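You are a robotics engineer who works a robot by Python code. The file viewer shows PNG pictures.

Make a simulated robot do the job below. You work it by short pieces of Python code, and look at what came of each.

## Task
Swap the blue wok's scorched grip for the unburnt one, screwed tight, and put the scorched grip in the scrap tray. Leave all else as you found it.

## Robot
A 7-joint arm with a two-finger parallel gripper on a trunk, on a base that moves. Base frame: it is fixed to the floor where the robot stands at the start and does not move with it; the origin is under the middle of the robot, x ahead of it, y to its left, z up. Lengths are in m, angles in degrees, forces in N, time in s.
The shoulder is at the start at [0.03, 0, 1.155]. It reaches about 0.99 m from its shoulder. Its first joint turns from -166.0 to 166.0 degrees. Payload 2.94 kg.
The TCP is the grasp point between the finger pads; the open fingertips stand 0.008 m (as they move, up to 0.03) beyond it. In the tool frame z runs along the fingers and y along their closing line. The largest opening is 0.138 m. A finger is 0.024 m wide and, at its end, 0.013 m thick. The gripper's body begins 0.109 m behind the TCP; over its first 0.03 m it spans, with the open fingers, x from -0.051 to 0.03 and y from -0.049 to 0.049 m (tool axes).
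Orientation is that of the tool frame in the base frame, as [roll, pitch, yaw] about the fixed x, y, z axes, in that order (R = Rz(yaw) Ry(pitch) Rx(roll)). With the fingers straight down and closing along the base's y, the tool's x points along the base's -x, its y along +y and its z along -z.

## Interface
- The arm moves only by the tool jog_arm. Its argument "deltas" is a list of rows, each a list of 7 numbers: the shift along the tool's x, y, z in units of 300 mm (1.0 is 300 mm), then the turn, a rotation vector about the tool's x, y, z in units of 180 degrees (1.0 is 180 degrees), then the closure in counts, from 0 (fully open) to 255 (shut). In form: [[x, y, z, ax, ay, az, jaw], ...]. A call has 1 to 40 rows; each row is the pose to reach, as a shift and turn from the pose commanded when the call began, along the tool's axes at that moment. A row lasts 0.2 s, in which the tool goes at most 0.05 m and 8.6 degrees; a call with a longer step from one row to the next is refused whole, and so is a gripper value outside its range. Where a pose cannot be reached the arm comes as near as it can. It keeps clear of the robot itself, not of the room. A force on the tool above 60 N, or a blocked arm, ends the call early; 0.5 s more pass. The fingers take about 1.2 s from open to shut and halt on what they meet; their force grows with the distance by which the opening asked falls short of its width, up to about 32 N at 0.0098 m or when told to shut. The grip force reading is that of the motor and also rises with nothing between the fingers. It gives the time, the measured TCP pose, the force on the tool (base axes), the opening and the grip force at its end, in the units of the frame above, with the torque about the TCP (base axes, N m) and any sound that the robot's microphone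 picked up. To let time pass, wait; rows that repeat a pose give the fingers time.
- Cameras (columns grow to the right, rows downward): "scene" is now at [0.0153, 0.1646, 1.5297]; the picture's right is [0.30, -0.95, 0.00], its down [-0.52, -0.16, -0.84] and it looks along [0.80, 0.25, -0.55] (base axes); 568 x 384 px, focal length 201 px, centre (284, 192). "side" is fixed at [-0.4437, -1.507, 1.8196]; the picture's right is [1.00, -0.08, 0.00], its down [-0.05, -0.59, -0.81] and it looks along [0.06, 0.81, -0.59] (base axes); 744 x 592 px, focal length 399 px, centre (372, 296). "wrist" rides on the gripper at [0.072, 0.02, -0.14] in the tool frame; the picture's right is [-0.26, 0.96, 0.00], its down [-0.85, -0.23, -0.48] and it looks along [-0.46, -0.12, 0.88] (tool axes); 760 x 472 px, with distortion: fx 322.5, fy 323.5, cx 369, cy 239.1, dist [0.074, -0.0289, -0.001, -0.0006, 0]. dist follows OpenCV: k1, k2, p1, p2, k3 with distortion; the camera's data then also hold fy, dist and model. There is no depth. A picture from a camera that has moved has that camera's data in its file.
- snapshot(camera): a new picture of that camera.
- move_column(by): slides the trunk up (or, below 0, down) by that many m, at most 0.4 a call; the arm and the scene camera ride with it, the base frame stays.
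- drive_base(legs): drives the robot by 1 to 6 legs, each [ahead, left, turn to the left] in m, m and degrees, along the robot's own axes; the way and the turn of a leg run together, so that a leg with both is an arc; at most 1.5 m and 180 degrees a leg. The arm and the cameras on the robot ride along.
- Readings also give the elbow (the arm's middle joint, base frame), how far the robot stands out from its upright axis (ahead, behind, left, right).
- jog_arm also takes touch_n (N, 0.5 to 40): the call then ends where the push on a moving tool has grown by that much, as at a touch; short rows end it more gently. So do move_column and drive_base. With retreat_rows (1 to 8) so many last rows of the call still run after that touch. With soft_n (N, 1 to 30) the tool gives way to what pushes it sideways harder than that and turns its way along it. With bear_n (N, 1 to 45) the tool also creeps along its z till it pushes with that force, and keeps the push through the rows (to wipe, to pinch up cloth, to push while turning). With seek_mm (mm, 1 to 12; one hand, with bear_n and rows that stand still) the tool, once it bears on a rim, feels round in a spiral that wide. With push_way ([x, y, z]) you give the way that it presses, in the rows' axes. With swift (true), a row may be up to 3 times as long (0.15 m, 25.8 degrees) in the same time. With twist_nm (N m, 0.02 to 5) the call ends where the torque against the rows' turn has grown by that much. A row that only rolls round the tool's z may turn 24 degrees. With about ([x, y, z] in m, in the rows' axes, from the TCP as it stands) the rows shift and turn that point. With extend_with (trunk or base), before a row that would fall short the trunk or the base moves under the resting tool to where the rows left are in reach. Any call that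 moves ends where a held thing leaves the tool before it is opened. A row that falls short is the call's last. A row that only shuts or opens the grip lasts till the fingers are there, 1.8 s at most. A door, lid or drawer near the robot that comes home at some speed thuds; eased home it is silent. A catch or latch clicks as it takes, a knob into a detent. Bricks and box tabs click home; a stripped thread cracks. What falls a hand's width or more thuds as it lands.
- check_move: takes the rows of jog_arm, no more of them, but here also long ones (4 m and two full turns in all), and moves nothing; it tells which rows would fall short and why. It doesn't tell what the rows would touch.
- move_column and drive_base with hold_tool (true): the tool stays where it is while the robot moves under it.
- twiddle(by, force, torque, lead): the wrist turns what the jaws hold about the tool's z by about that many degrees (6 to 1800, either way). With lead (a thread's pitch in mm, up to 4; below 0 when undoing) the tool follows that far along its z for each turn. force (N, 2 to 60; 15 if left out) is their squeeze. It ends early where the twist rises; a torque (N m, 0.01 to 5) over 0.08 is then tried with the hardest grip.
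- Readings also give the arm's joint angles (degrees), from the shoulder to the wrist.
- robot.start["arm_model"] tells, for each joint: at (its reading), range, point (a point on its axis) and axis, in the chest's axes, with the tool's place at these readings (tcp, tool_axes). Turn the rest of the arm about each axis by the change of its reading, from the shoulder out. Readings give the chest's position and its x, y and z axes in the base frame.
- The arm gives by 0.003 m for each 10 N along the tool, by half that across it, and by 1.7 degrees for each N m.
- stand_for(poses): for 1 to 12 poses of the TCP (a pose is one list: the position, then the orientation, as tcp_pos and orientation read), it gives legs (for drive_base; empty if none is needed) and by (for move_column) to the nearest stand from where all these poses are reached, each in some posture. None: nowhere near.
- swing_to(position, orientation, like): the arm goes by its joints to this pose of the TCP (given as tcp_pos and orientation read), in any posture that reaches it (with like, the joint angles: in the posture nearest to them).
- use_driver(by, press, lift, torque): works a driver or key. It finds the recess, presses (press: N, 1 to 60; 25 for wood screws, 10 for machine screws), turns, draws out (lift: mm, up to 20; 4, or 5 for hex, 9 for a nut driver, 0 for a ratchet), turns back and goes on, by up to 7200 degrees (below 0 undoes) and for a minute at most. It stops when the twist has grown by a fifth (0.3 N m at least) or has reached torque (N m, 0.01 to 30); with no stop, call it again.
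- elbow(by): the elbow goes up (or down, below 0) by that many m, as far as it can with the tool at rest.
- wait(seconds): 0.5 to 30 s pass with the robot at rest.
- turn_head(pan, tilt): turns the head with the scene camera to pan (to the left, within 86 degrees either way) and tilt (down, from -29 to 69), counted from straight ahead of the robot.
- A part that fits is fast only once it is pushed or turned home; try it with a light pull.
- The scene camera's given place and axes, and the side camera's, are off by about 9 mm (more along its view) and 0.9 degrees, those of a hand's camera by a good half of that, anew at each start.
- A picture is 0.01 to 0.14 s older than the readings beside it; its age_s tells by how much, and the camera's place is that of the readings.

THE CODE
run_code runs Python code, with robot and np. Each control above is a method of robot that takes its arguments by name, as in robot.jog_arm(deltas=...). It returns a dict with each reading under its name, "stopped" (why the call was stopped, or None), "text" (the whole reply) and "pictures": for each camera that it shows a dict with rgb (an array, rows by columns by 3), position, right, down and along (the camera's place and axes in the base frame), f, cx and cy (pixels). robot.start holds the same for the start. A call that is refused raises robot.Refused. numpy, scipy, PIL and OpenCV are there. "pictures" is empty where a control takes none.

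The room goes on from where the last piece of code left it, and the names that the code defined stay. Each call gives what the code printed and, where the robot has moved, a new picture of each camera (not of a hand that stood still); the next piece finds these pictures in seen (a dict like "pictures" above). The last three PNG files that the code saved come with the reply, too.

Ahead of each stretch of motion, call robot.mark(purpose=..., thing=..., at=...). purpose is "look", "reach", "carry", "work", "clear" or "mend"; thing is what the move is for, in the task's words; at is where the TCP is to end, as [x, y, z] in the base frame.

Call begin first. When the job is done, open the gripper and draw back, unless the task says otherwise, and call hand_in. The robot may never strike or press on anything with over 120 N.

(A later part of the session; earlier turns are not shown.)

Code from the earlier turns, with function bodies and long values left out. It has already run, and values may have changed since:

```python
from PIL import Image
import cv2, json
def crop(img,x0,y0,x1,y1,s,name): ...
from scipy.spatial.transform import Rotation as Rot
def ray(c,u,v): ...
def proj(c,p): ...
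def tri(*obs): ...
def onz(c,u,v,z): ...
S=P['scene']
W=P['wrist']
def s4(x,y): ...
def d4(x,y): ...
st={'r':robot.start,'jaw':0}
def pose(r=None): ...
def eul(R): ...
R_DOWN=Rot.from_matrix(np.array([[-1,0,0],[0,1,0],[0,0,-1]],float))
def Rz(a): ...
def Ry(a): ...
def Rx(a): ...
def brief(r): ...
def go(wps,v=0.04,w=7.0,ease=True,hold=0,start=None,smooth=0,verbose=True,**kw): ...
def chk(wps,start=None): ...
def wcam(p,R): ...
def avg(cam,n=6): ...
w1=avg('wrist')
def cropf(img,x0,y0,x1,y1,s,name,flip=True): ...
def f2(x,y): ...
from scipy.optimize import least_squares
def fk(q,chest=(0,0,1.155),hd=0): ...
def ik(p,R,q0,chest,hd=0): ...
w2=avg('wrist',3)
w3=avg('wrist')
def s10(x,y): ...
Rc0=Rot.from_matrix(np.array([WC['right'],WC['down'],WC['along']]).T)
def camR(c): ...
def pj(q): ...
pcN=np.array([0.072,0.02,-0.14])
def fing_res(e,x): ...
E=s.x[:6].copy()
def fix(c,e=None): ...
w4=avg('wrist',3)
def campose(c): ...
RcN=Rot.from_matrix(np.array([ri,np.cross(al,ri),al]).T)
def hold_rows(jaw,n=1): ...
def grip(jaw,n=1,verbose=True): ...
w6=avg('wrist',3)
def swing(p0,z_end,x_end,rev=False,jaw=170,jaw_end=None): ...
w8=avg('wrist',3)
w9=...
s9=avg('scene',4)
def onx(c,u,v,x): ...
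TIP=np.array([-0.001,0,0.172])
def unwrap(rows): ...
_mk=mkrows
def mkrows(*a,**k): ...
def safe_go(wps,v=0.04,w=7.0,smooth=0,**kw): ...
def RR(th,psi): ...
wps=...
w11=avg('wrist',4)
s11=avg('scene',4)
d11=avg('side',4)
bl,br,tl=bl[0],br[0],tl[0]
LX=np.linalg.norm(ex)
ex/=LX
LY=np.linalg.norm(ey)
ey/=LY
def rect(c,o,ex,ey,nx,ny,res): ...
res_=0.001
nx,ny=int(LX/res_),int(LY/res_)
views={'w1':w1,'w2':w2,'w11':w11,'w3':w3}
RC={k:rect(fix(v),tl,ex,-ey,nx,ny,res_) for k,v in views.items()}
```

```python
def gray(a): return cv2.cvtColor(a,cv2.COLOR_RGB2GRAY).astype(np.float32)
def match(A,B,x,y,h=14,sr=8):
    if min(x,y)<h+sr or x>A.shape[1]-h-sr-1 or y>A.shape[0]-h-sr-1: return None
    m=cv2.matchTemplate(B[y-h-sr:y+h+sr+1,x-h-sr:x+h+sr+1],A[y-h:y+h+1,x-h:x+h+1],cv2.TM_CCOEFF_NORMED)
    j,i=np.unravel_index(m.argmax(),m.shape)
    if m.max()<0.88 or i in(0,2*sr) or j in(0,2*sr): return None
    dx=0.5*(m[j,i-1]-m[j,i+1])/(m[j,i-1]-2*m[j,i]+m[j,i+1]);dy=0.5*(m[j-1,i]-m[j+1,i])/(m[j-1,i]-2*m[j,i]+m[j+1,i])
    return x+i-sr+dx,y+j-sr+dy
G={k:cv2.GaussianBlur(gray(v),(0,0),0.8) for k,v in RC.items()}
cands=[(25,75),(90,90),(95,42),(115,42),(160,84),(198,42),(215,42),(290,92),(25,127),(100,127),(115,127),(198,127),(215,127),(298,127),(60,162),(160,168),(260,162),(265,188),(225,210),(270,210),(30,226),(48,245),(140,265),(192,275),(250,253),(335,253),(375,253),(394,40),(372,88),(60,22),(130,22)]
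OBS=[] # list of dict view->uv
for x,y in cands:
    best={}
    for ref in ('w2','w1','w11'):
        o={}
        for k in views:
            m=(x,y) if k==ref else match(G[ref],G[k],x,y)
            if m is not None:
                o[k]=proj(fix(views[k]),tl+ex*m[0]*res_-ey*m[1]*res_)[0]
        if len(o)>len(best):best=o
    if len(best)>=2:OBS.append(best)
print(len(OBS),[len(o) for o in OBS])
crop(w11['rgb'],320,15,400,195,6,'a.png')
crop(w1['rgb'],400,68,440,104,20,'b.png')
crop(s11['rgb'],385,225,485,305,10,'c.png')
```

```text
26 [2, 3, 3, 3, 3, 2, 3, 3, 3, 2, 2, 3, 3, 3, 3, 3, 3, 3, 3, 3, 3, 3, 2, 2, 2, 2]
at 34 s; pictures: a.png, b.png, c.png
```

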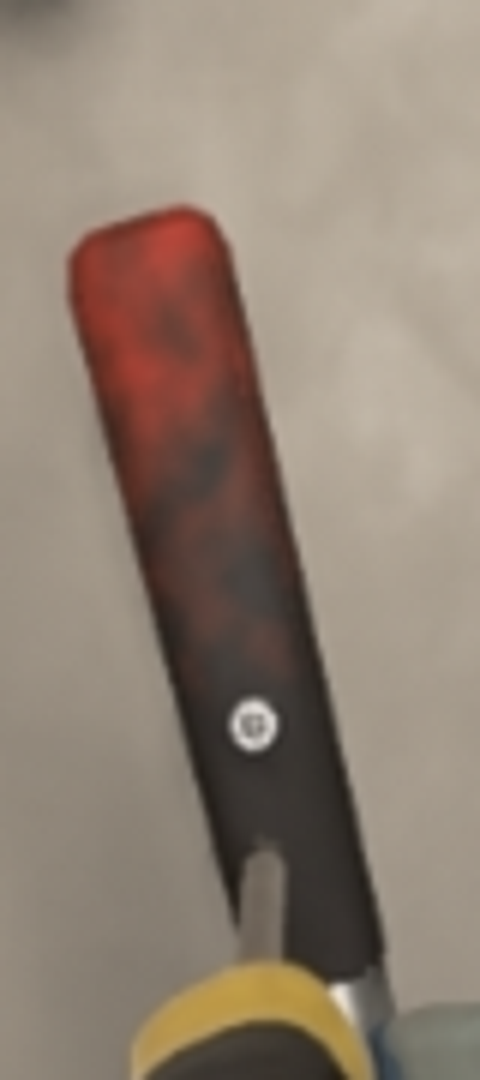

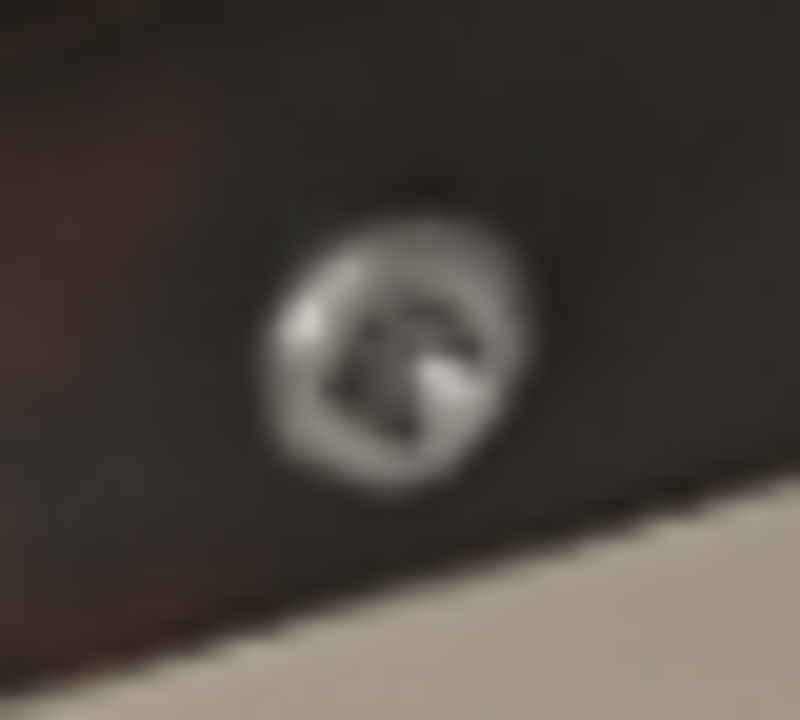

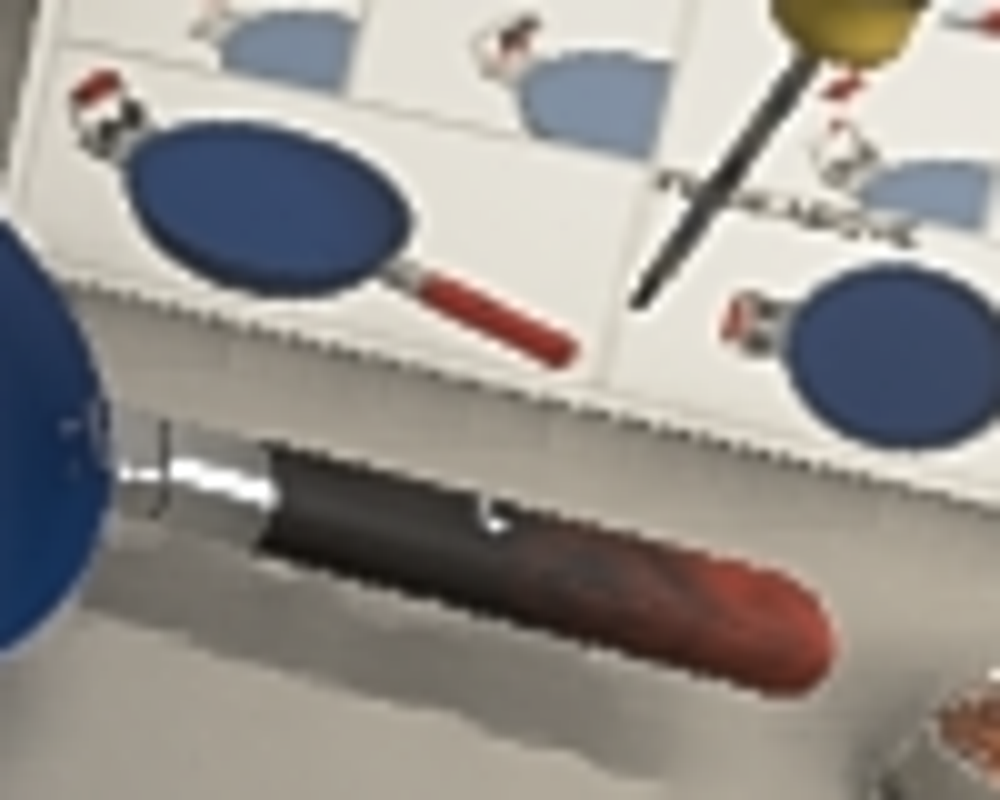

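```python
VIEWS={'W':W,'w1':w1,'w2':w2,'w3':w3,'w4':w4,'w6':w6,'w8':w8,'w9':w9,'w11':w11,'S':S,'s9':s9,'s11':s11,'D':d11}
KIND=lambda k:'w' if k[0] in 'wW' else ('s' if k[0] in 'sS' else 'd')
NAMED={
 'screw':{'w1':(420.0,86.3),'w11':(320+254/6,15+725/6),'s11':(434.3,276.2)},
 'bl':{'w2':(402,60),'w1':(511,138.5),'w11':(300.5,214.5),'D':(606.3,247.5)},
 'br':{'w2':(27,160),'w1':(204,214),'W':(374,380.7),'S':(461,246.8),'D':(662.5,300.5)},
 'tl':{'w2':(479,373),'w11':(111.5,356),'S':(368.3,160.8),'D':(659.5,194.8)},
 'tr':{'w2':(35,456),'S':(478.8,175),'D':(734.3,240.8)},
 'yel':{'w1':(79.5,254),'W':(273.7,406.7),'S':(520.3,257),'D':(699.3,331.5)},
 'orange':{'w1':(216,136),'W':(426.3,339.7),'S':(444.3,256)},
 'teal':{'w1':(109,197.5),'W':(329.7,368.7),'S':(489,261.8),'D':(652.5,303.5)},
 'newhole':{'w1':(153,269.5),'S':(490.3,239.8),'D':(697,311.3)},
 'corner':{'w9':(18,356),'w8':(51,292),'w6':(101,234),'D':(504.3,196.3)},
 'hole0':{'w3':(359.3,201.5),'w4':(360.3,241.3)},
 'hole1':{'w8':(365,264.3),'w9':(346.8,237.2)},
}
# head-camera matches on the sheet
for k in ('S','s9'):
    B=cv2.GaussianBlur(gray(rect(VIEWS[k],tl,ex,-ey,nx,ny,res_)),(0,0),1.0)
    for ref,pts_ in (('w2',[(55,80),(55,250),(95,255),(140,255),(180,255),(260,250),(295,250),(345,250),(160,175),(60,170),(140,75)]),('w1',[(250,80),(330,80),(260,175)])):
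        A=cv2.GaussianBlur(G[ref],(0,0),2.2)
        for x,y in pts_:
            m=match(A,B,x,y,h=24,sr=18)
            if m is None: continue
            key=f'sh{x}_{y}'
            if key not in NAMED:
                o={}
                for kk in views:
                    mm=(x,y) if kk==ref else match(G[ref],G[kk],x,y,h=20)
                    if mm is not None:o[kk]=proj(fix(views[kk]),tl+ex*mm[0]*res_-ey*mm[1]*res_)[0]
                NAMED[key]=o
            NAMED[key][k]=proj(VIEWS[k],tl+ex*m[0]*res_-ey*m[1]*res_)[0]
for i,o in enumerate(OBS): NAMED[f'p{i}']=o
print({k:list(v) for k,v in NAMED.items() if k.startswith('sh')})
def camof(k,Ek,Vk):
    c=VIEWS[k];R=camR(c)
    if KIND(k)=='w':
        p,Rt=campose(c);dR=Rot.from_rotvec(Vk[3:6]);pos=p+Vk[:3]+dR.apply(c['position']-p);R=dR*R
    else: pos=c['position']+Vk[:3];R=Rot.from_rotvec(Vk[3:6])*R
    d=dict(c);d['position']=pos+R.apply(Ek[:3]);M=(R*Rot.from_rotvec(Ek[3:6])).as_matrix()
    d['right'],d['down'],d['along']=M[:,0],M[:,1],M[:,2];return d
def projf(c,p):
    q=np.atleast_2d(p)-c['position'];q=np.stack([q@c['right'],q@c['down'],q@c['along']],1)
    return pj(q) if 'dist' in c else np.stack([q[:,0]/q[:,2]*c['f']+c['cx'],q[:,1]/q[:,2]*c['f']+c['cy']],1)
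def BA():
    global E,ES,ED,CAM,PT
    vk=list(VIEWS);pk=list(NAMED);nv=len(vk)
    X0=np.array([tri(*[((fix(VIEWS[k]) if KIND(k)=='w' else VIEWS[k]),*uv) for k,uv in NAMED[n].items()])[0] for n in pk])
    idx={k:[i for i,n in enumerate(pk) if k in NAMED[n]] for k in vk}
    uv={k:np.array([NAMED[pk[i]][k] for i in idx[k]]).reshape(-1,2) for k in vk}
    sg={k:np.array([0.35 if pk[i][0]=='p' or pk[i][:2]=='sh' else 0.7 for i in idx[k]]).reshape(-1,1) for k in vk}
    def un(z): return {'w':z[:6],'s':z[6:12],'d':z[12:18]},z[18:25],z[25:25+6*nv].reshape(-1,6),z[25+6*nv:].reshape(-1,3)
    def f(z):
        Es,xf,V,X=un(z);out=[fing_res(Es['w'],xf),Es['w'][:3]/0.003,Es['w'][3:]/0.006]
        for a in 'sd': out+=[Es[a][:3]/0.007,Es[a][3:]/0.01]
        for j,k in enumerate(vk):
            sp,sr={'w':(0.0006,0.0015),'s':(0.0005,0.001),'d':(1e-4,1e-4)}[KIND(k)]
            out+=[V[j,:3]/sp,V[j,3:]/sr]
            if idx[k]: out.append(((projf(camof(k,Es[KIND(k)],V[j]),X[idx[k]])-uv[k])/sg[k]).ravel())
        return np.concatenate(out)
    z0=np.r_[E,np.zeros(12),[0.0113,0.0084,-0.0248,0.0283,0.0128,0.0136,-0.0352],np.zeros(6*nv),X0.ravel()]
    so=least_squares(f,z0,x_scale=0.001,loss='soft_l1',f_scale=2,max_nfev=15)
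    Es,xf,V,X=un(so.x);E,ES,ED=Es['w'],Es['s'],Es['d']
    CAM={k:camof(k,Es[KIND(k)],V[j]) for j,k in enumerate(vk)};PT=dict(zip(pk,X))
    print('rms',np.sqrt((so.fun**2).mean()),'E',Rc0.apply(E[:3]),np.degrees(E[3:]),'ES',ES,'ED',ED,'xf',xf)
    for j,k in enumerate(vk):print(k,(V[j,:3]*1000).round(1),np.degrees(V[j,3:]).round(2))
    for n in pk:
        if n[0]!='p' and n[:2]!='sh':print(n,PT[n],{k:(projf(CAM[k],PT[n])[0]-u).round(1).tolist() for k,u in NAMED[n].items()})
import time;t0=time.time();BA();print(time.time()-t0)
```

```text
{'sh55_80': ['w1', 'w2', 'w11', 'S', 's9'], 'sh55_250': ['w1', 'w2', 'w11', 'w3', 'S', 's9'], 'sh140_255': ['w1', 'w2', 'w11', 'S', 's9'], 'sh180_255': ['w1', 'w2', 'w11', 'S', 's9'], 'sh260_250': ['w1', 'w2', 'w11', 'S', 's9'], 'sh295_250': ['w2', 'S', 's9'], 'sh345_250': ['w1', 'w2', 'S', 's9'], 'sh160_175': ['w1', 'w2', 'w11', 'S', 's9'], 'sh60_170': ['w1', 'w2', 'w11', 'S', 's9'], 'sh140_75': ['w1', 'w2', 'w11', 'S', 's9'], 'sh250_80': ['w1', 'S', 's9'], 'sh330_80': ['w1', 'S', 's9'], 'sh260_175': ['w1', 'w2', 'w11', 'S', 's9']}
rms 0.5018643867219656 E [-0.0001  0.0043 -0.0054] [-0.0224  0.0756  0.4611] ES [-0.0062  0.0014 -0.0002 -0.0028 -0.007  -0.0036] ED [-0.0009  0.0006 -0.0017 -0.0019 -0.0038 -0.0024] xf [ 0.0113  0.0064 -0.027   0.0263  0.0129  0.0136 -0.0354]
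W [0.4 0.1 0.3] [-0.01 -0.07  0.03]
w1 [-0.6  0.6 -0.3] [ 0.03  0.09 -0.04]
w2 [ 0.  -1.2  0.3] [-0.   -0.08  0.01]
w3 [-0.3 -0.2  0.2] [-0.06  0.01 -0.03]
w4 [0.2 0.  0.1] [ 0. -0.  0.]
w6 [0.  1.  0.9] [ 0.09 -0.    0.  ]
w8 [-0.4 -0.1 -0.4] [-0.04  0.    0.03]
w9 [ 0.3 -0.8 -0.4] [-0.02 -0.   -0.03]
w11 [-0.5 -0.6 -0.3] [-0.03  0.05 -0.07]
S [-0.   0.1 -0. ] [0.   0.01 0.03]
s9 [ 0. -0.  0.] [-0.   -0.01 -0.01]
s11 [-0. -0.  0.] [-0.01  0.   -0.01]
D [-0. -0.  0.] [-0. -0.  0.]
screw [ 0.6435 -0.041   0.9684] {'w1': [0.1, 0.1], 'w11': [0.1, -0.0], 's11': [0.2, 0.1]}
bl [0.7853 0.0716 0.8858] {'w2': [-0.5, 0.4], 'w1': [-0.2, -0.4], 'w11': [0.2, 1.7], 'D': [-0.6, 0.1]}
br [ 0.7726 -0.3463  0.8858] {'w2': [0.4, 0.4], 'w1': [-0.8, 0.2], 'W': [-0.1, -0.2], 'S': [-0.3, 0.6], 'D': [-1.6, -0.3]}
tl [0.9315 0.0667 1.1463] {'w2': [-0.0, 0.1], 'w11': [-0.1, -0.2], 'S': [-0.8, -0.1], 'D': [-0.5, -0.2]}
tr [ 0.9247 -0.3535  1.1446] {'w2': [0.0, -0.0], 'S': [0.1, 0.1], 'D': [0.3, 0.1]}
yel [ 0.7792 -0.5404  0.8928] {'w1': [-0.2, -0.3], 'W': [0.1, 0.1], 'S': [-0.2, -0.2], 'D': [0.5, 0.1]}
orange [ 0.6504 -0.2344  0.9337] {'w1': [-0.1, -0.1], 'W': [0.1, 0.2], 'S': [-0.3, 0.0]}
teal [ 0.6934 -0.3999  0.9136] {'w1': [0.1, -1.1], 'W': [0.4, 1.0], 'S': [1.3, 0.0], 'D': [0.7, 0.2]}
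newhole [ 0.8246 -0.4557  0.9138] {'w1': [0.0, -0.2], 'S': [0.2, -0.1], 'D': [0.3, 0.0]}
corner [0.5248 0.7349 0.8795] {'w9': [0.3, 0.0], 'w8': [0.5, -0.0], 'w6': [-0.9, 0.6], 'D': [0.1, -0.0]}
hole0 [0.7486 0.451  0.9168] {'w3': [-0.1, -0.2], 'w4': [0.1, 0.1]}
hole1 [0.509  0.5223 0.9107] {'w8': [-0.3, 0.1], 'w9': [0.3, -0.0]}
28.464839696884155
at 34 s; pictures: none, as the robot has not moved
```

```python
def fixs(c): return fix(c,ES)
def fixd(c): return fix(c,ED)
def toolpose(c): # true tool pose from a corrected wrist camera
    R=camR(c)*Rot.from_rotvec(E[3:]).inv();pos=c['position']-R.apply(E[:3]);Rt=R*RcN.inv();return pos-Rt.apply(pcN),Rt
crop(d11['rgb'],585,165,645,270,10,'a.png')
p11,R11=toolpose(CAM['w11']);print(p11,eul(R11))
t,e=tri((CAM['w11'],364.0,155.5),(CAM['s11'],448.6,255.7));print(t,e,R11.inv().apply(t-p11))
def plane(c,a,b):
    o,d1=ray(c,*a);_,d2=ray(c,*b);n=np.cross(d1,d2);return o,n/np.linalg.norm(n)
def midplane(c,e1,e2):
    o,n1=plane(c,*e1);_,n2=plane(c,*e2)
    if n1@n2<0:n2=-n2
    n=n1+n2;return o,n/np.linalg.norm(n),n1,n2
def line2(m1,m2):
    d=np.cross(m1[1],m2[1]);d/=np.linalg.norm(d)
    if d[1]<0:d=-d
    p=np.linalg.solve(np.array([m1[1],m2[1],[0,1,0]]),[m1[1]@m1[0],m2[1]@m2[0],-0.041]);return p,d
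a5=lambda x,y:(290+x/5,y/5);a6=lambda x,y:(320+x/6,15+y/6);a10=lambda x,y:(385+x/10,225+y/10)
m1=midplane(CAM['w1'],(a5(135,397),a5(960,147)),(a5(200,611),a5(1000,388)))
m2=midplane(CAM['w11'],(a6(73,310),a6(240,925)),(a6(230,255),a6(384,955)))
m3=midplane(CAM['s11'],(a10(270,443),a10(770,568)),(a10(255,548),a10(775,694)))
for a,b in ((m1,m2),(m3,m2)):
    p,d=line2(a,b);print(p,d,[abs((p-m[0])@n) for m in (a,b) for n in m[2:]])
```

```text
[ 0.6406 -0.0444  1.2398] [-179.9726   -0.0486  -89.9791]
[ 0.6409 -0.0403  1.0667] [0.0004, 0.0004] [-0.0043 -0.0003  0.1732]
[ 0.6436 -0.041   0.9483] [0.0264 0.9996 0.0027] [np.float64(0.017508574470547492), np.float64(0.017508574470547298), np.float64(0.015560801481146311), np.float64(0.015560801481146162)]
[ 0.6435 -0.041   0.9491] [0.0263 0.9996 0.0054] [np.float64(0.017068172204201298), np.float64(0.017068172204201388), np.float64(0.015530000440835459), np.float64(0.015530000440835294)]
at 34 s; pictures: a.png
```

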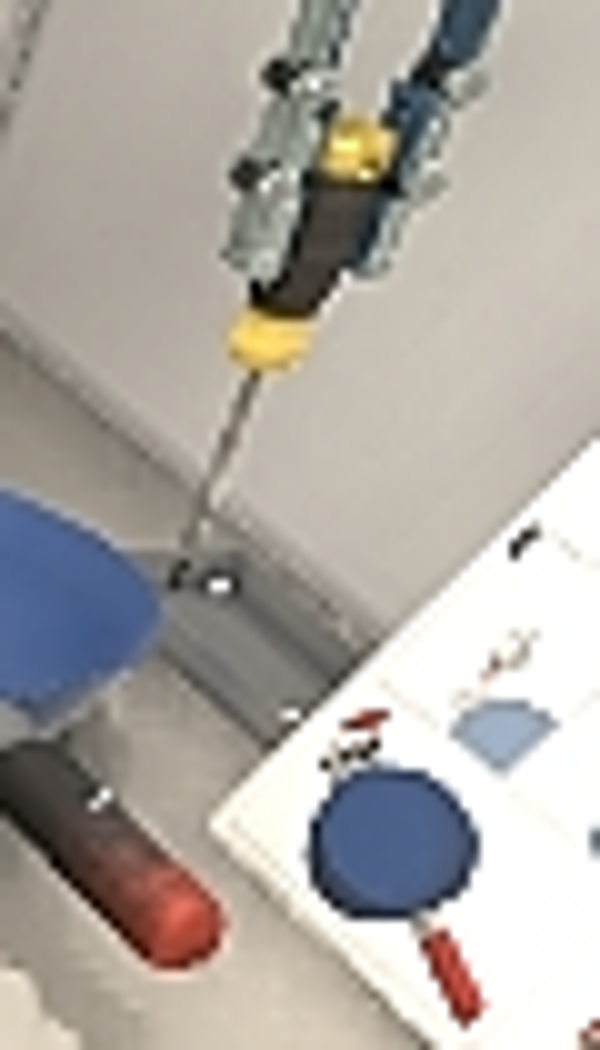

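```python
crop(s11['rgb'],435,175,515,265,12,'a.png')
g=gray(s11['rgb'])
pts_=[]
for v in list(range(233,241))+list(range(248,254)):
    uc=448.6+(255.7-v-0.5)*(80.5-63.5)/(30.7-6.5)
    us=np.arange(int(uc)-3,int(uc)+5);row=g[v,us];bg=np.median(np.r_[row[:1],row[-1:]]);wt=np.clip(bg-row,0,None)
    u=((us+0.5)*wt).sum()/wt.sum();q=R11.inv().apply(onx(CAM['s11'],u,v+.5,0.6409)-p11);print(v,round(u,2),q)
for u,v in [(471,226.5),(482,199.5)]: print(R11.inv().apply(onx(CAM['s11'],u,v,0.6409)-p11))
im=cv2.resize(w11['rgb'][140:310,310:420],None,fx=7,fy=7,interpolation=cv2.INTER_CUBIC)
for z in (-0.02,0.0,0.07,0.12,0.157,0.173):
    q=projf(CAM['w11'],p11+R11.apply([0,0,z]))[0];cv2.circle(im,(int((q[0]-310)*7),int((q[1]-140)*7)),3,(0,255,0),-1)
Image.fromarray(im).save('b.png')
```

```text
233 464.77 [-0.0024 -0.0003  0.0858]
234 464.0 [-0.0025 -0.0003  0.0894]
235 462.91 [-0.0034 -0.0003  0.0933]
236 462.19 [-0.0034 -0.0003  0.0969]
237 461.41 [-0.0036 -0.0003  0.1006]
238 460.69 [-0.0037 -0.0003  0.1043]
239 459.99 [-0.0038 -0.0003  0.1081]
240 459.28 [-0.0039 -0.0003  0.1118]
248 453.78 [-0.0041 -0.0003  0.1429]
249 452.98 [-0.0043 -0.0003  0.147 ]
250 452.4 [-0.0042 -0.0003  0.151 ]
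251 451.55 [-0.0045 -0.0003  0.1552]
252 450.79 [-0.0047 -0.0003  0.1594]
253 450.17 [-0.0046 -0.0003  0.1635]
[ 0.0005 -0.0003  0.0607]
[-0.0124 -0.0004 -0.0193]
at 34 s; pictures: a.png, b.png
```

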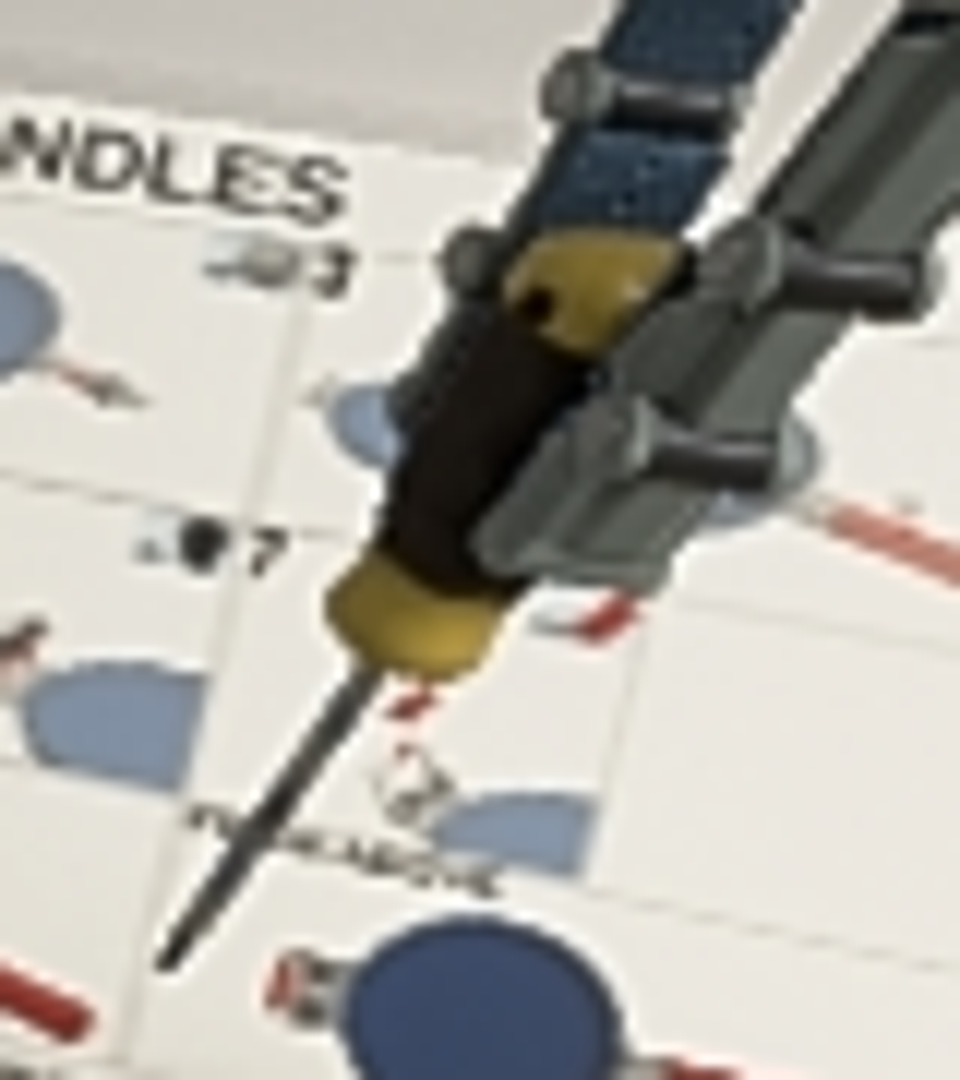

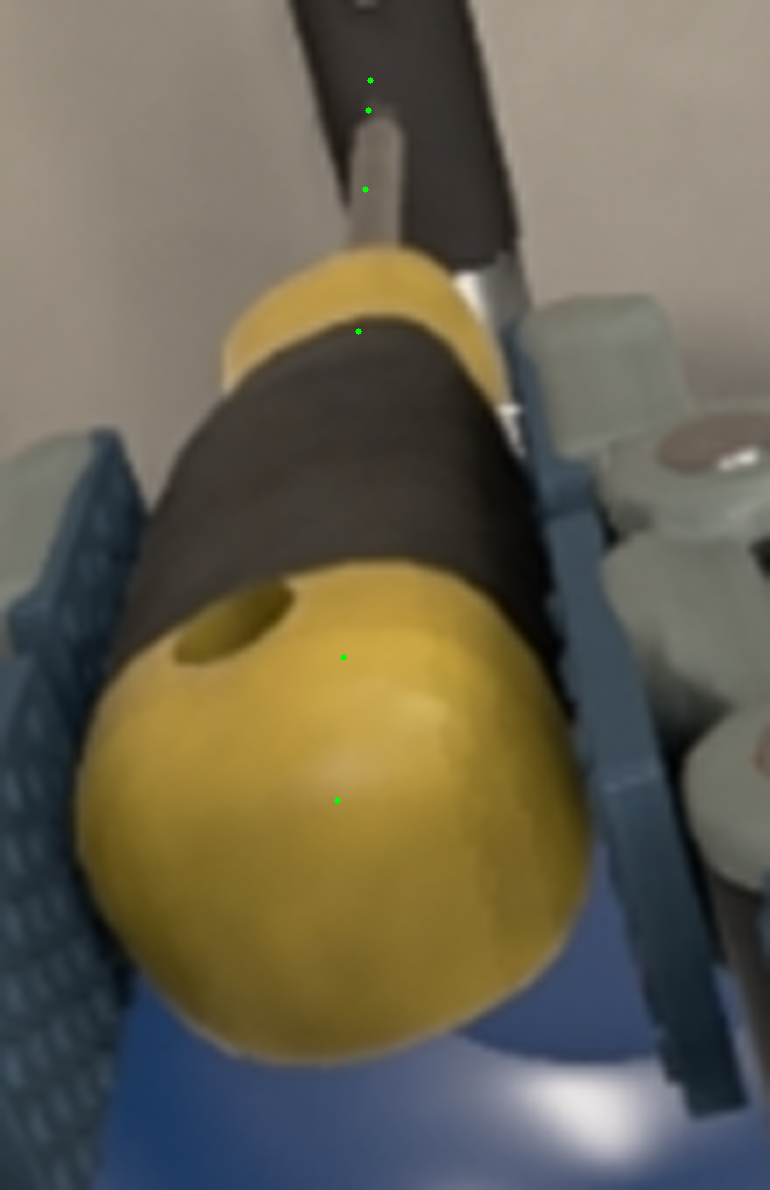

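```python
def avg(cam,n=4):
    rs=[robot.snapshot(camera=cam) for _ in range(n)];cs=[a['pictures'][cam] for a in rs]
    c=dict(cs[-1]);c['rgb']=np.mean([a['rgb'].astype(float) for a in cs],0).round().astype(np.uint8)
    c['tcp']=np.array(rs[-1].get('tcp_pos',st['r']['tcp_pos']));return c
TIP=np.array([-0.0044,-0.0003,0.173]);SCR=PT['screw'].copy()
tgt=SCR+[0,0,0.009]-R_DOWN.apply(TIP);print(tgt)
robot.mark(purpose='reach',thing="the scorched grip's screw, with the screwdriver",at=list(tgt))
r=go([(tgt+[0,0,0.02],RR(0,15),255),(tgt,R_DOWN,255)],0.012,7,start=(p11*0.6+0.4*pose()[0],R11),smooth=1)
w12=avg('wrist');s12=avg('scene');d12=avg('side')
print(campose(w12)[0],w12['tcp'])
crop(w12['rgb'],340,130,390,180,18,'a.png')
crop(s12['rgb'],415,245,465,295,18,'b.png')
crop(d12['rgb'],580,220,620,260,20,'c.png')
print(projf(fix(w12),SCR),projf(fixs(s12),SCR),projf(fixd(d12),SCR))
```

```text
[ 0.6391 -0.0407  1.1504]
t: 37.3
tcp_pos: [0.6389, -0.0419, 1.1498]
orientation: [-180.0, -0.1, -179.8]
contact_force: [0.0, 0.6, -0.7]
moment: [-0.01, 0.02, -0.01]
grip_width: 0.0332
grasp_force: 32.0
joint angles: [-3.3, 22.7, -29.4, 84.2, 11.2, 76.2, -27.1]
elbow: [0.3269, 0.1116, 1.4731]
joints allow a turn about the tool's z of: [230.0, -150.0]
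trunk travel left (down, up): [-0.375, 0.079]
robot x, y, heading: [0.128, 0.1161, 0.0]
stands out: [0.561, 0.283, 0.283, 0.283]
chest position: [0.1286, 0.1168, 1.1543]
chest axes: [[1.0, 0.0, -0.0002], [0.0, 1.0, 0.0], [0.0002, 0.0, 1.0]]
head pan, tilt: [17.3, 33.0]
[ 0.6373 -0.0427  1.1499] [ 0.6389 -0.0419  1.1498]
[[366.3583 155.522 ]] [[434.5693 276.338 ]] [[595.0731 244.7994]]
at 37 s; pictures: scene, wrist, side, a.png, b.png, c.png
```

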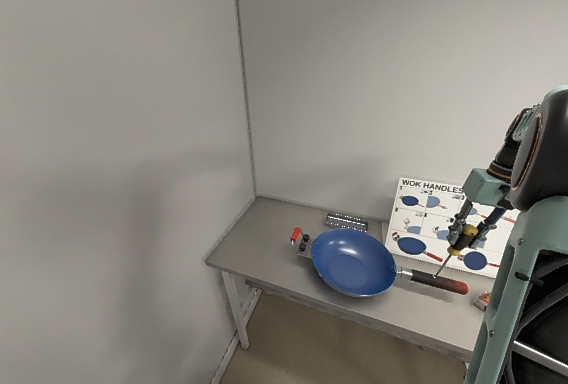

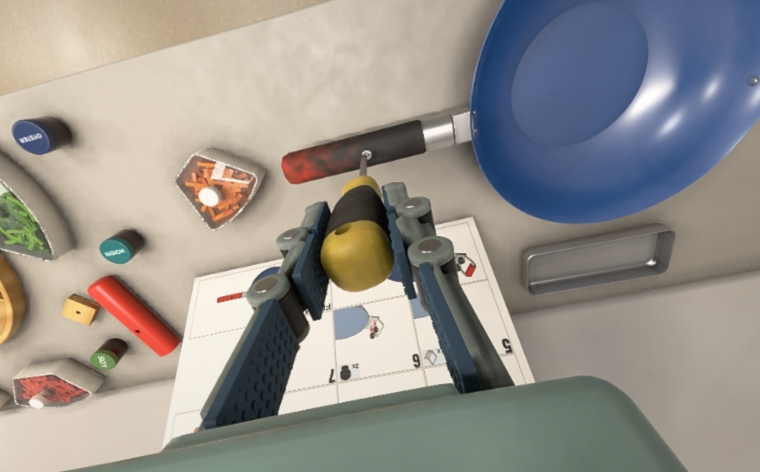

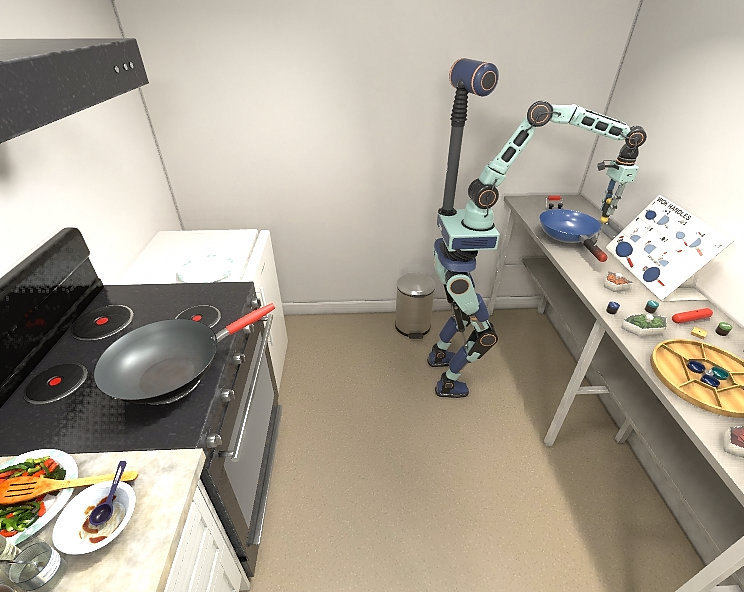

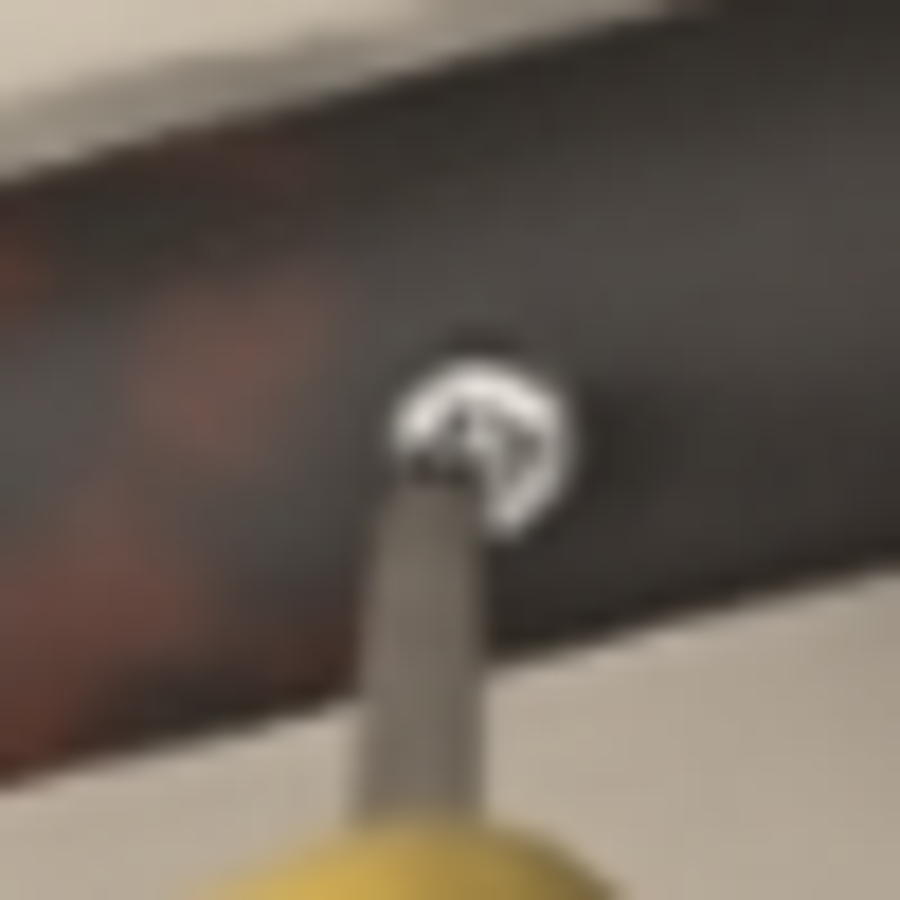

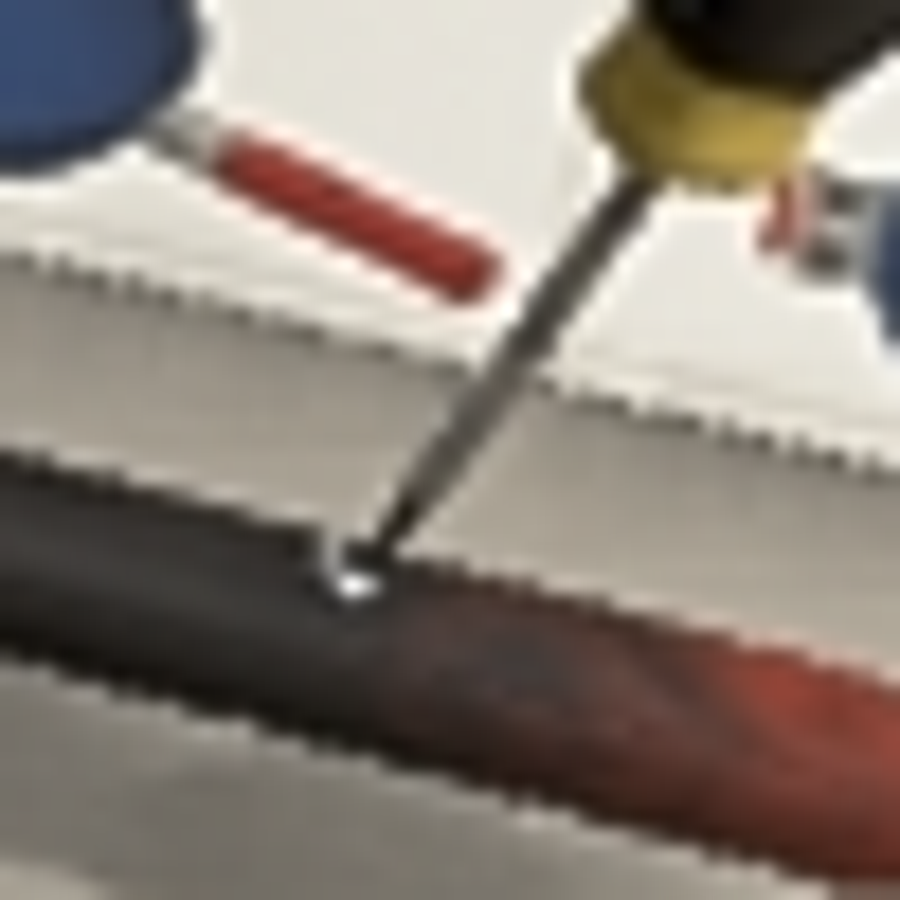

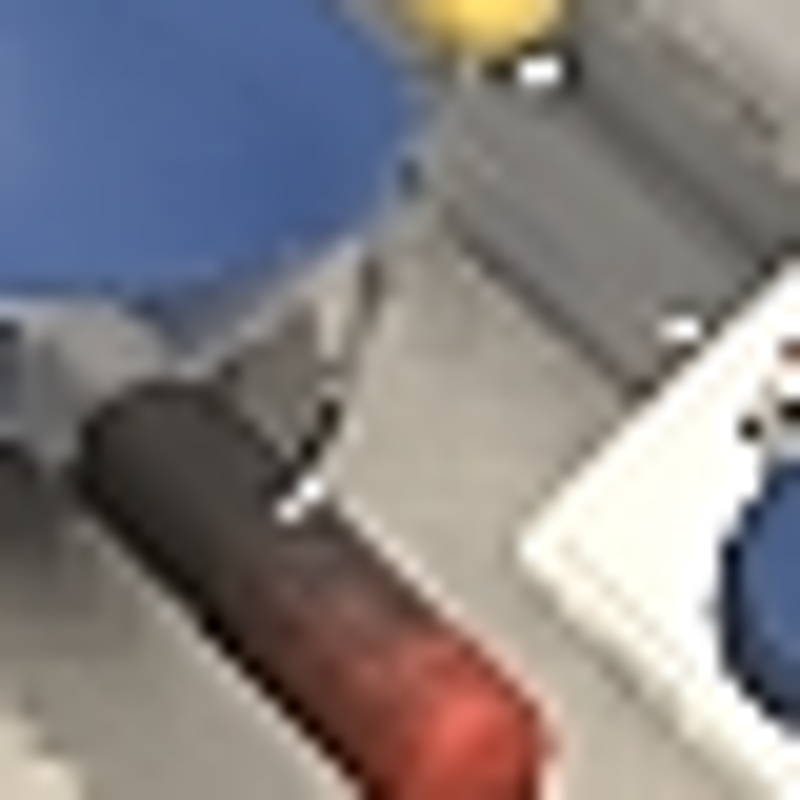

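```python
def rel(dlist,jaw=None,**kw):
    """rows from base-frame shifts"""
    p,R=pose();jaw=st['jaw'] if jaw is None else jaw
    rows=[[float(a) for a in R.inv().apply(d)/0.3]+[0,0,0,float(jaw)] for d in dlist]
    r=robot.jog_arm(deltas=rows,**kw);st['r']=r;st['jaw']=jaw;return r
robot.mark(purpose='work',thing="the scorched grip's screw: seat the tip and try the press",at=[0.6391,-0.0407,1.138])
dl=[(0.0017,0.002,-0.002),(0.0017,0.002,-0.005)]+[(0.0017,0.002,-z) for z in np.arange(0.007,0.0161,0.001)]
r=rel(dl,touch_n=9);print(r['text'])
w13=avg('wrist');s13=avg('scene');d13=avg('side')
print(campose(w13)[0],w13['tcp'])
crop(w13['rgb'],340,130,390,180,18,'a.png')
dd=np.abs(s13['rgb'].astype(float)-s12['rgb']).sum(2).clip(0,255).astype(np.uint8)
crop(dd,280,210,490,310,6,'b.png')
```

```text
t: 40.0
tcp_pos: [0.6395, -0.0411, 1.1369]
orientation: [-179.6, 0.0, -179.8]
contact_force: [0.0, -0.6, 4.7]
moment: [-0.26, -0.02, -0.03]
grip_width: 0.0332
grasp_force: 31.7
joint angles: [-3.7, 23.0, -29.1, 85.9, 11.0, 73.8, -26.8]
elbow: [0.3268, 0.1087, 1.4736]
joints allow a turn about the tool's z of: [240.0, -150.0]
trunk travel left (down, up): [-0.375, 0.079]
robot x, y, heading: [0.128, 0.1161, 0.0]
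stands out: [0.562, 0.283, 0.283, 0.283]
chest position: [0.1281, 0.1168, 1.1543]
chest axes: [[1.0, 0.0, 0.0004], [0.0, 1.0, 0.0], [-0.0004, 0.0, 1.0]]
head pan, tilt: [17.3, 33.0]
[ 0.6394 -0.0406  1.1373] [ 0.6395 -0.0411  1.1369]
at 40 s; pictures: scene, wrist, side, a.png, b.png
```

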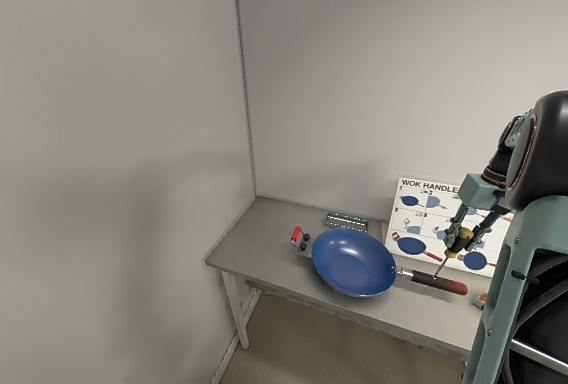

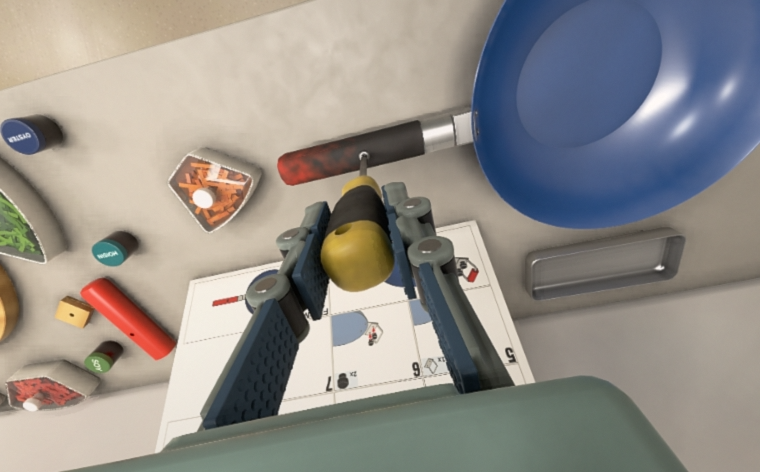

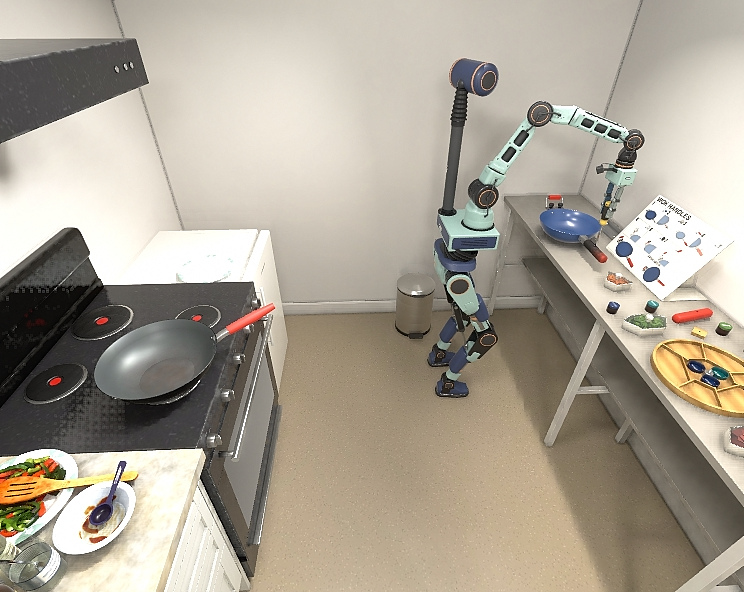

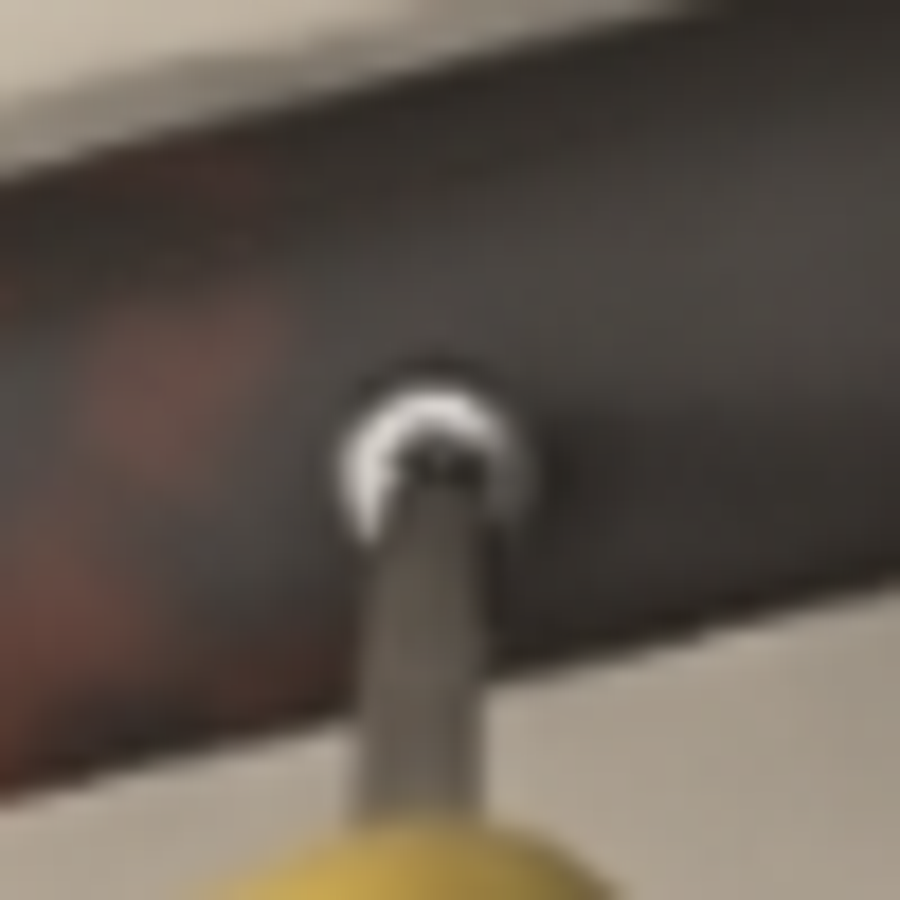

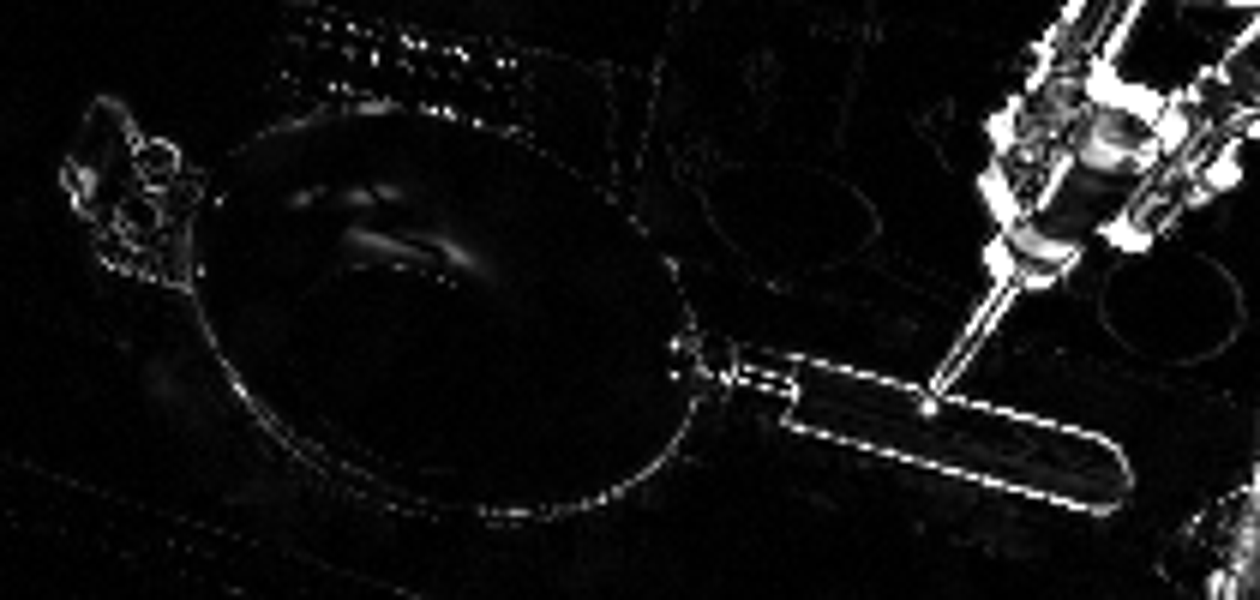

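```python
r=robot.wait(seconds=1.0);st['r']=r;brief(r)
def shift(a,b,x0,y0,x1,y1):
    A=gray(a['rgb']);B=gray(b['rgb']);M=np.eye(2,3,dtype=np.float32)
    M[0,2]=x0;M[1,2]=y0
    cc,M=cv2.findTransformECC(A[y0:y1,x0:x1].copy(),B,M,cv2.MOTION_TRANSLATION,(3,100,1e-5),None,3);return (M[:,2]-[x0,y0]).round(2)
s13b=avg('scene')
for nm,b in [('helper',(288,224,312,254)),('grip end',(450,278,472,298)),('ferrule',(398,264,420,284)),('sheet',(396,178,440,222))]:
    print(nm,shift(s12,s13,*b),shift(s12,s13b,*b))
c=fixs(s12)
for P_ in ([0.66,0.40,1.0],[0.641,-0.13,0.95]): print(projf(c,np.array(P_)+[0,0,0.001])-projf(c,P_))
c=fix(w12)
print([onz(c,u,v,0.885) for u,v in [(511,108),(648,35),(565,145),(590,1),(530,45),(632,105)]])
```

```text
{'t': 41.1, 'stopped': None, 'tcp_pos': [0.6395, -0.041, 1.1371], 'orientation': [-179.6, 0.0, -179.8], 'contact_force': [0.5, -0.6, 4.4], 'moment': [-0.21, -0.01, 0.02], 'grip_width': 0.0332, 'grasp_force': 31.7, 'joint angles': [-3.7, 23.0, -29.1, 85.9, 11.0, 73.9, -26.8], 'robot x, y, heading': [0.128, 0.1161, 0.0], 'chest position': [0.1281, 0.1168, 1.1543]}
helper [ 0.41 -0.75] [ 0.42 -0.61]
grip end [-0.42  0.77] [-0.39  0.69]
ferrule [0.47 0.58] [0.46 0.53]
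sheet [-0.1  0. ] [-0.08  0.02]
[[ 0.0102 -0.1992]]
[[ 0.1639 -0.1902]]
[array([0.6569, 0.1306, 0.885 ]), array([0.625 , 0.2706, 0.885 ]), array([0.7182, 0.1909, 0.885 ]), array([0.5779, 0.2112, 0.885 ]), array([0.5995, 0.1528, 0.885 ]), array([0.6927, 0.2623, 0.885 ])]
at 41 s; pictures: scene, wrist, side
```

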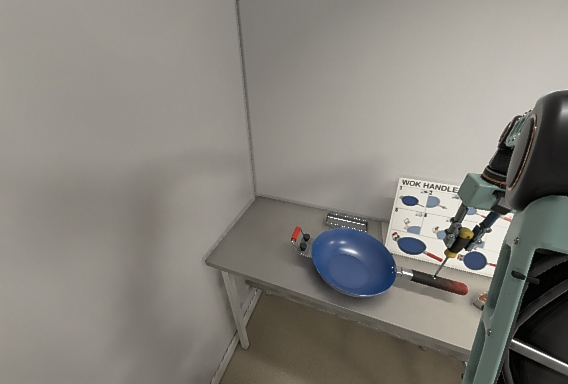

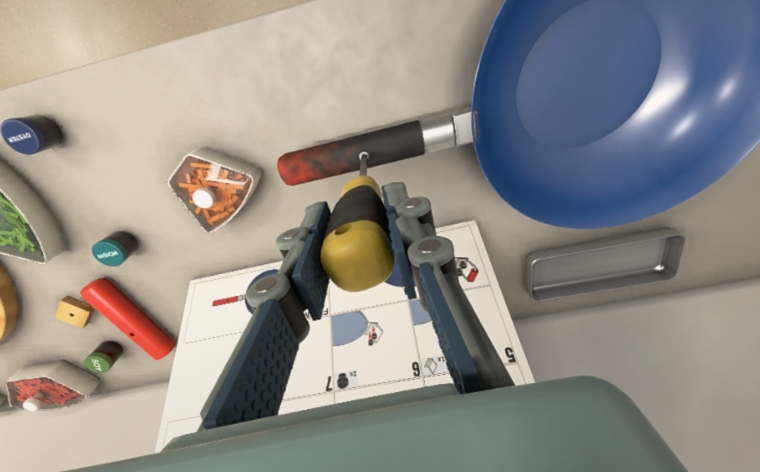

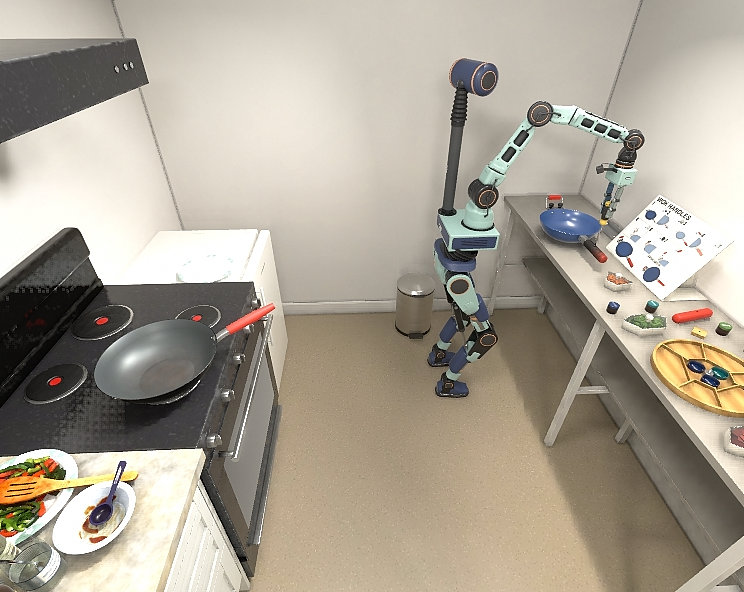

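```python
robot.mark(purpose='work',thing="undo the scorched grip's screw",at=[0.6394,-0.0406,1.145])
r=rel([(0,0,0.003),(0,0.0002,0.007),(0,0.0002,0.0115)]);brief(r)
w14=avg('wrist');print(campose(w14)[0])
crop(w14['rgb'],340,130,390,180,18,'a.png')
r=robot.use_driver(by=-720,press=4,lift=4);st['r']=r;print(r['text'])
w15=avg('wrist');s15=avg('scene')
crop(w15['rgb'],340,130,390,180,18,'b.png')
for nm,b in [('helper',(288,224,312,254)),('grip end',(450,278,472,298)),('sheet',(396,178,440,222))]:
    print(nm,shift(s12,s15,*b))
```

```text
{'t': 41.9, 'stopped': None, 'tcp_pos': [0.6395, -0.0387, 1.1468], 'orientation': [179.9, 0.0, -179.7], 'contact_force': [-0.9, -0.6, -0.5], 'moment': [-0.02, 0.0, 0.03], 'grip_width': 0.0332, 'grasp_force': 32.2, 'joint angles': [-3.4, 22.8, -29.0, 84.7, 11.2, 75.5, -26.8], 'robot x, y, heading': [0.128, 0.1161, 0.0], 'chest position': [0.1284, 0.1168, 1.1542]}
[ 0.638  -0.0395  1.147 ]
t: 100.0
tcp_pos: [0.6442, -0.0391, 1.1457]
orientation: [-179.8, -1.4, -52.4]
contact_force: [-0.6, 0.2, -0.9]
moment: [0.05, 0.0, 0.02]
grip_width: 0.0332
grasp_force: 31.7
joint angles: [20.9, 20.4, 4.4, 85.5, -2.2, 72.9, -143.8]
elbow: [0.3055, 0.0685, 1.4793]
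trunk travel left (down, up): [-0.374, 0.08]
robot x, y, heading: [0.128, 0.1161, 0.0]
stands out: [0.569, 0.283, 0.283, 0.283]
chest position: [0.1285, 0.1168, 1.1548]
chest axes: [[1.0, 0.0, -0.0001], [0.0, 1.0, 0.0], [0.0001, 0.0, 1.0]]
head pan, tilt: [17.3, 33.0]
turned: -384.0
helper [-0.1   0.34]
grip end [-0.3  -0.33]
sheet [-0.07  0.11]
at 100 s; pictures: scene, wrist, side, a.png, b.png
```

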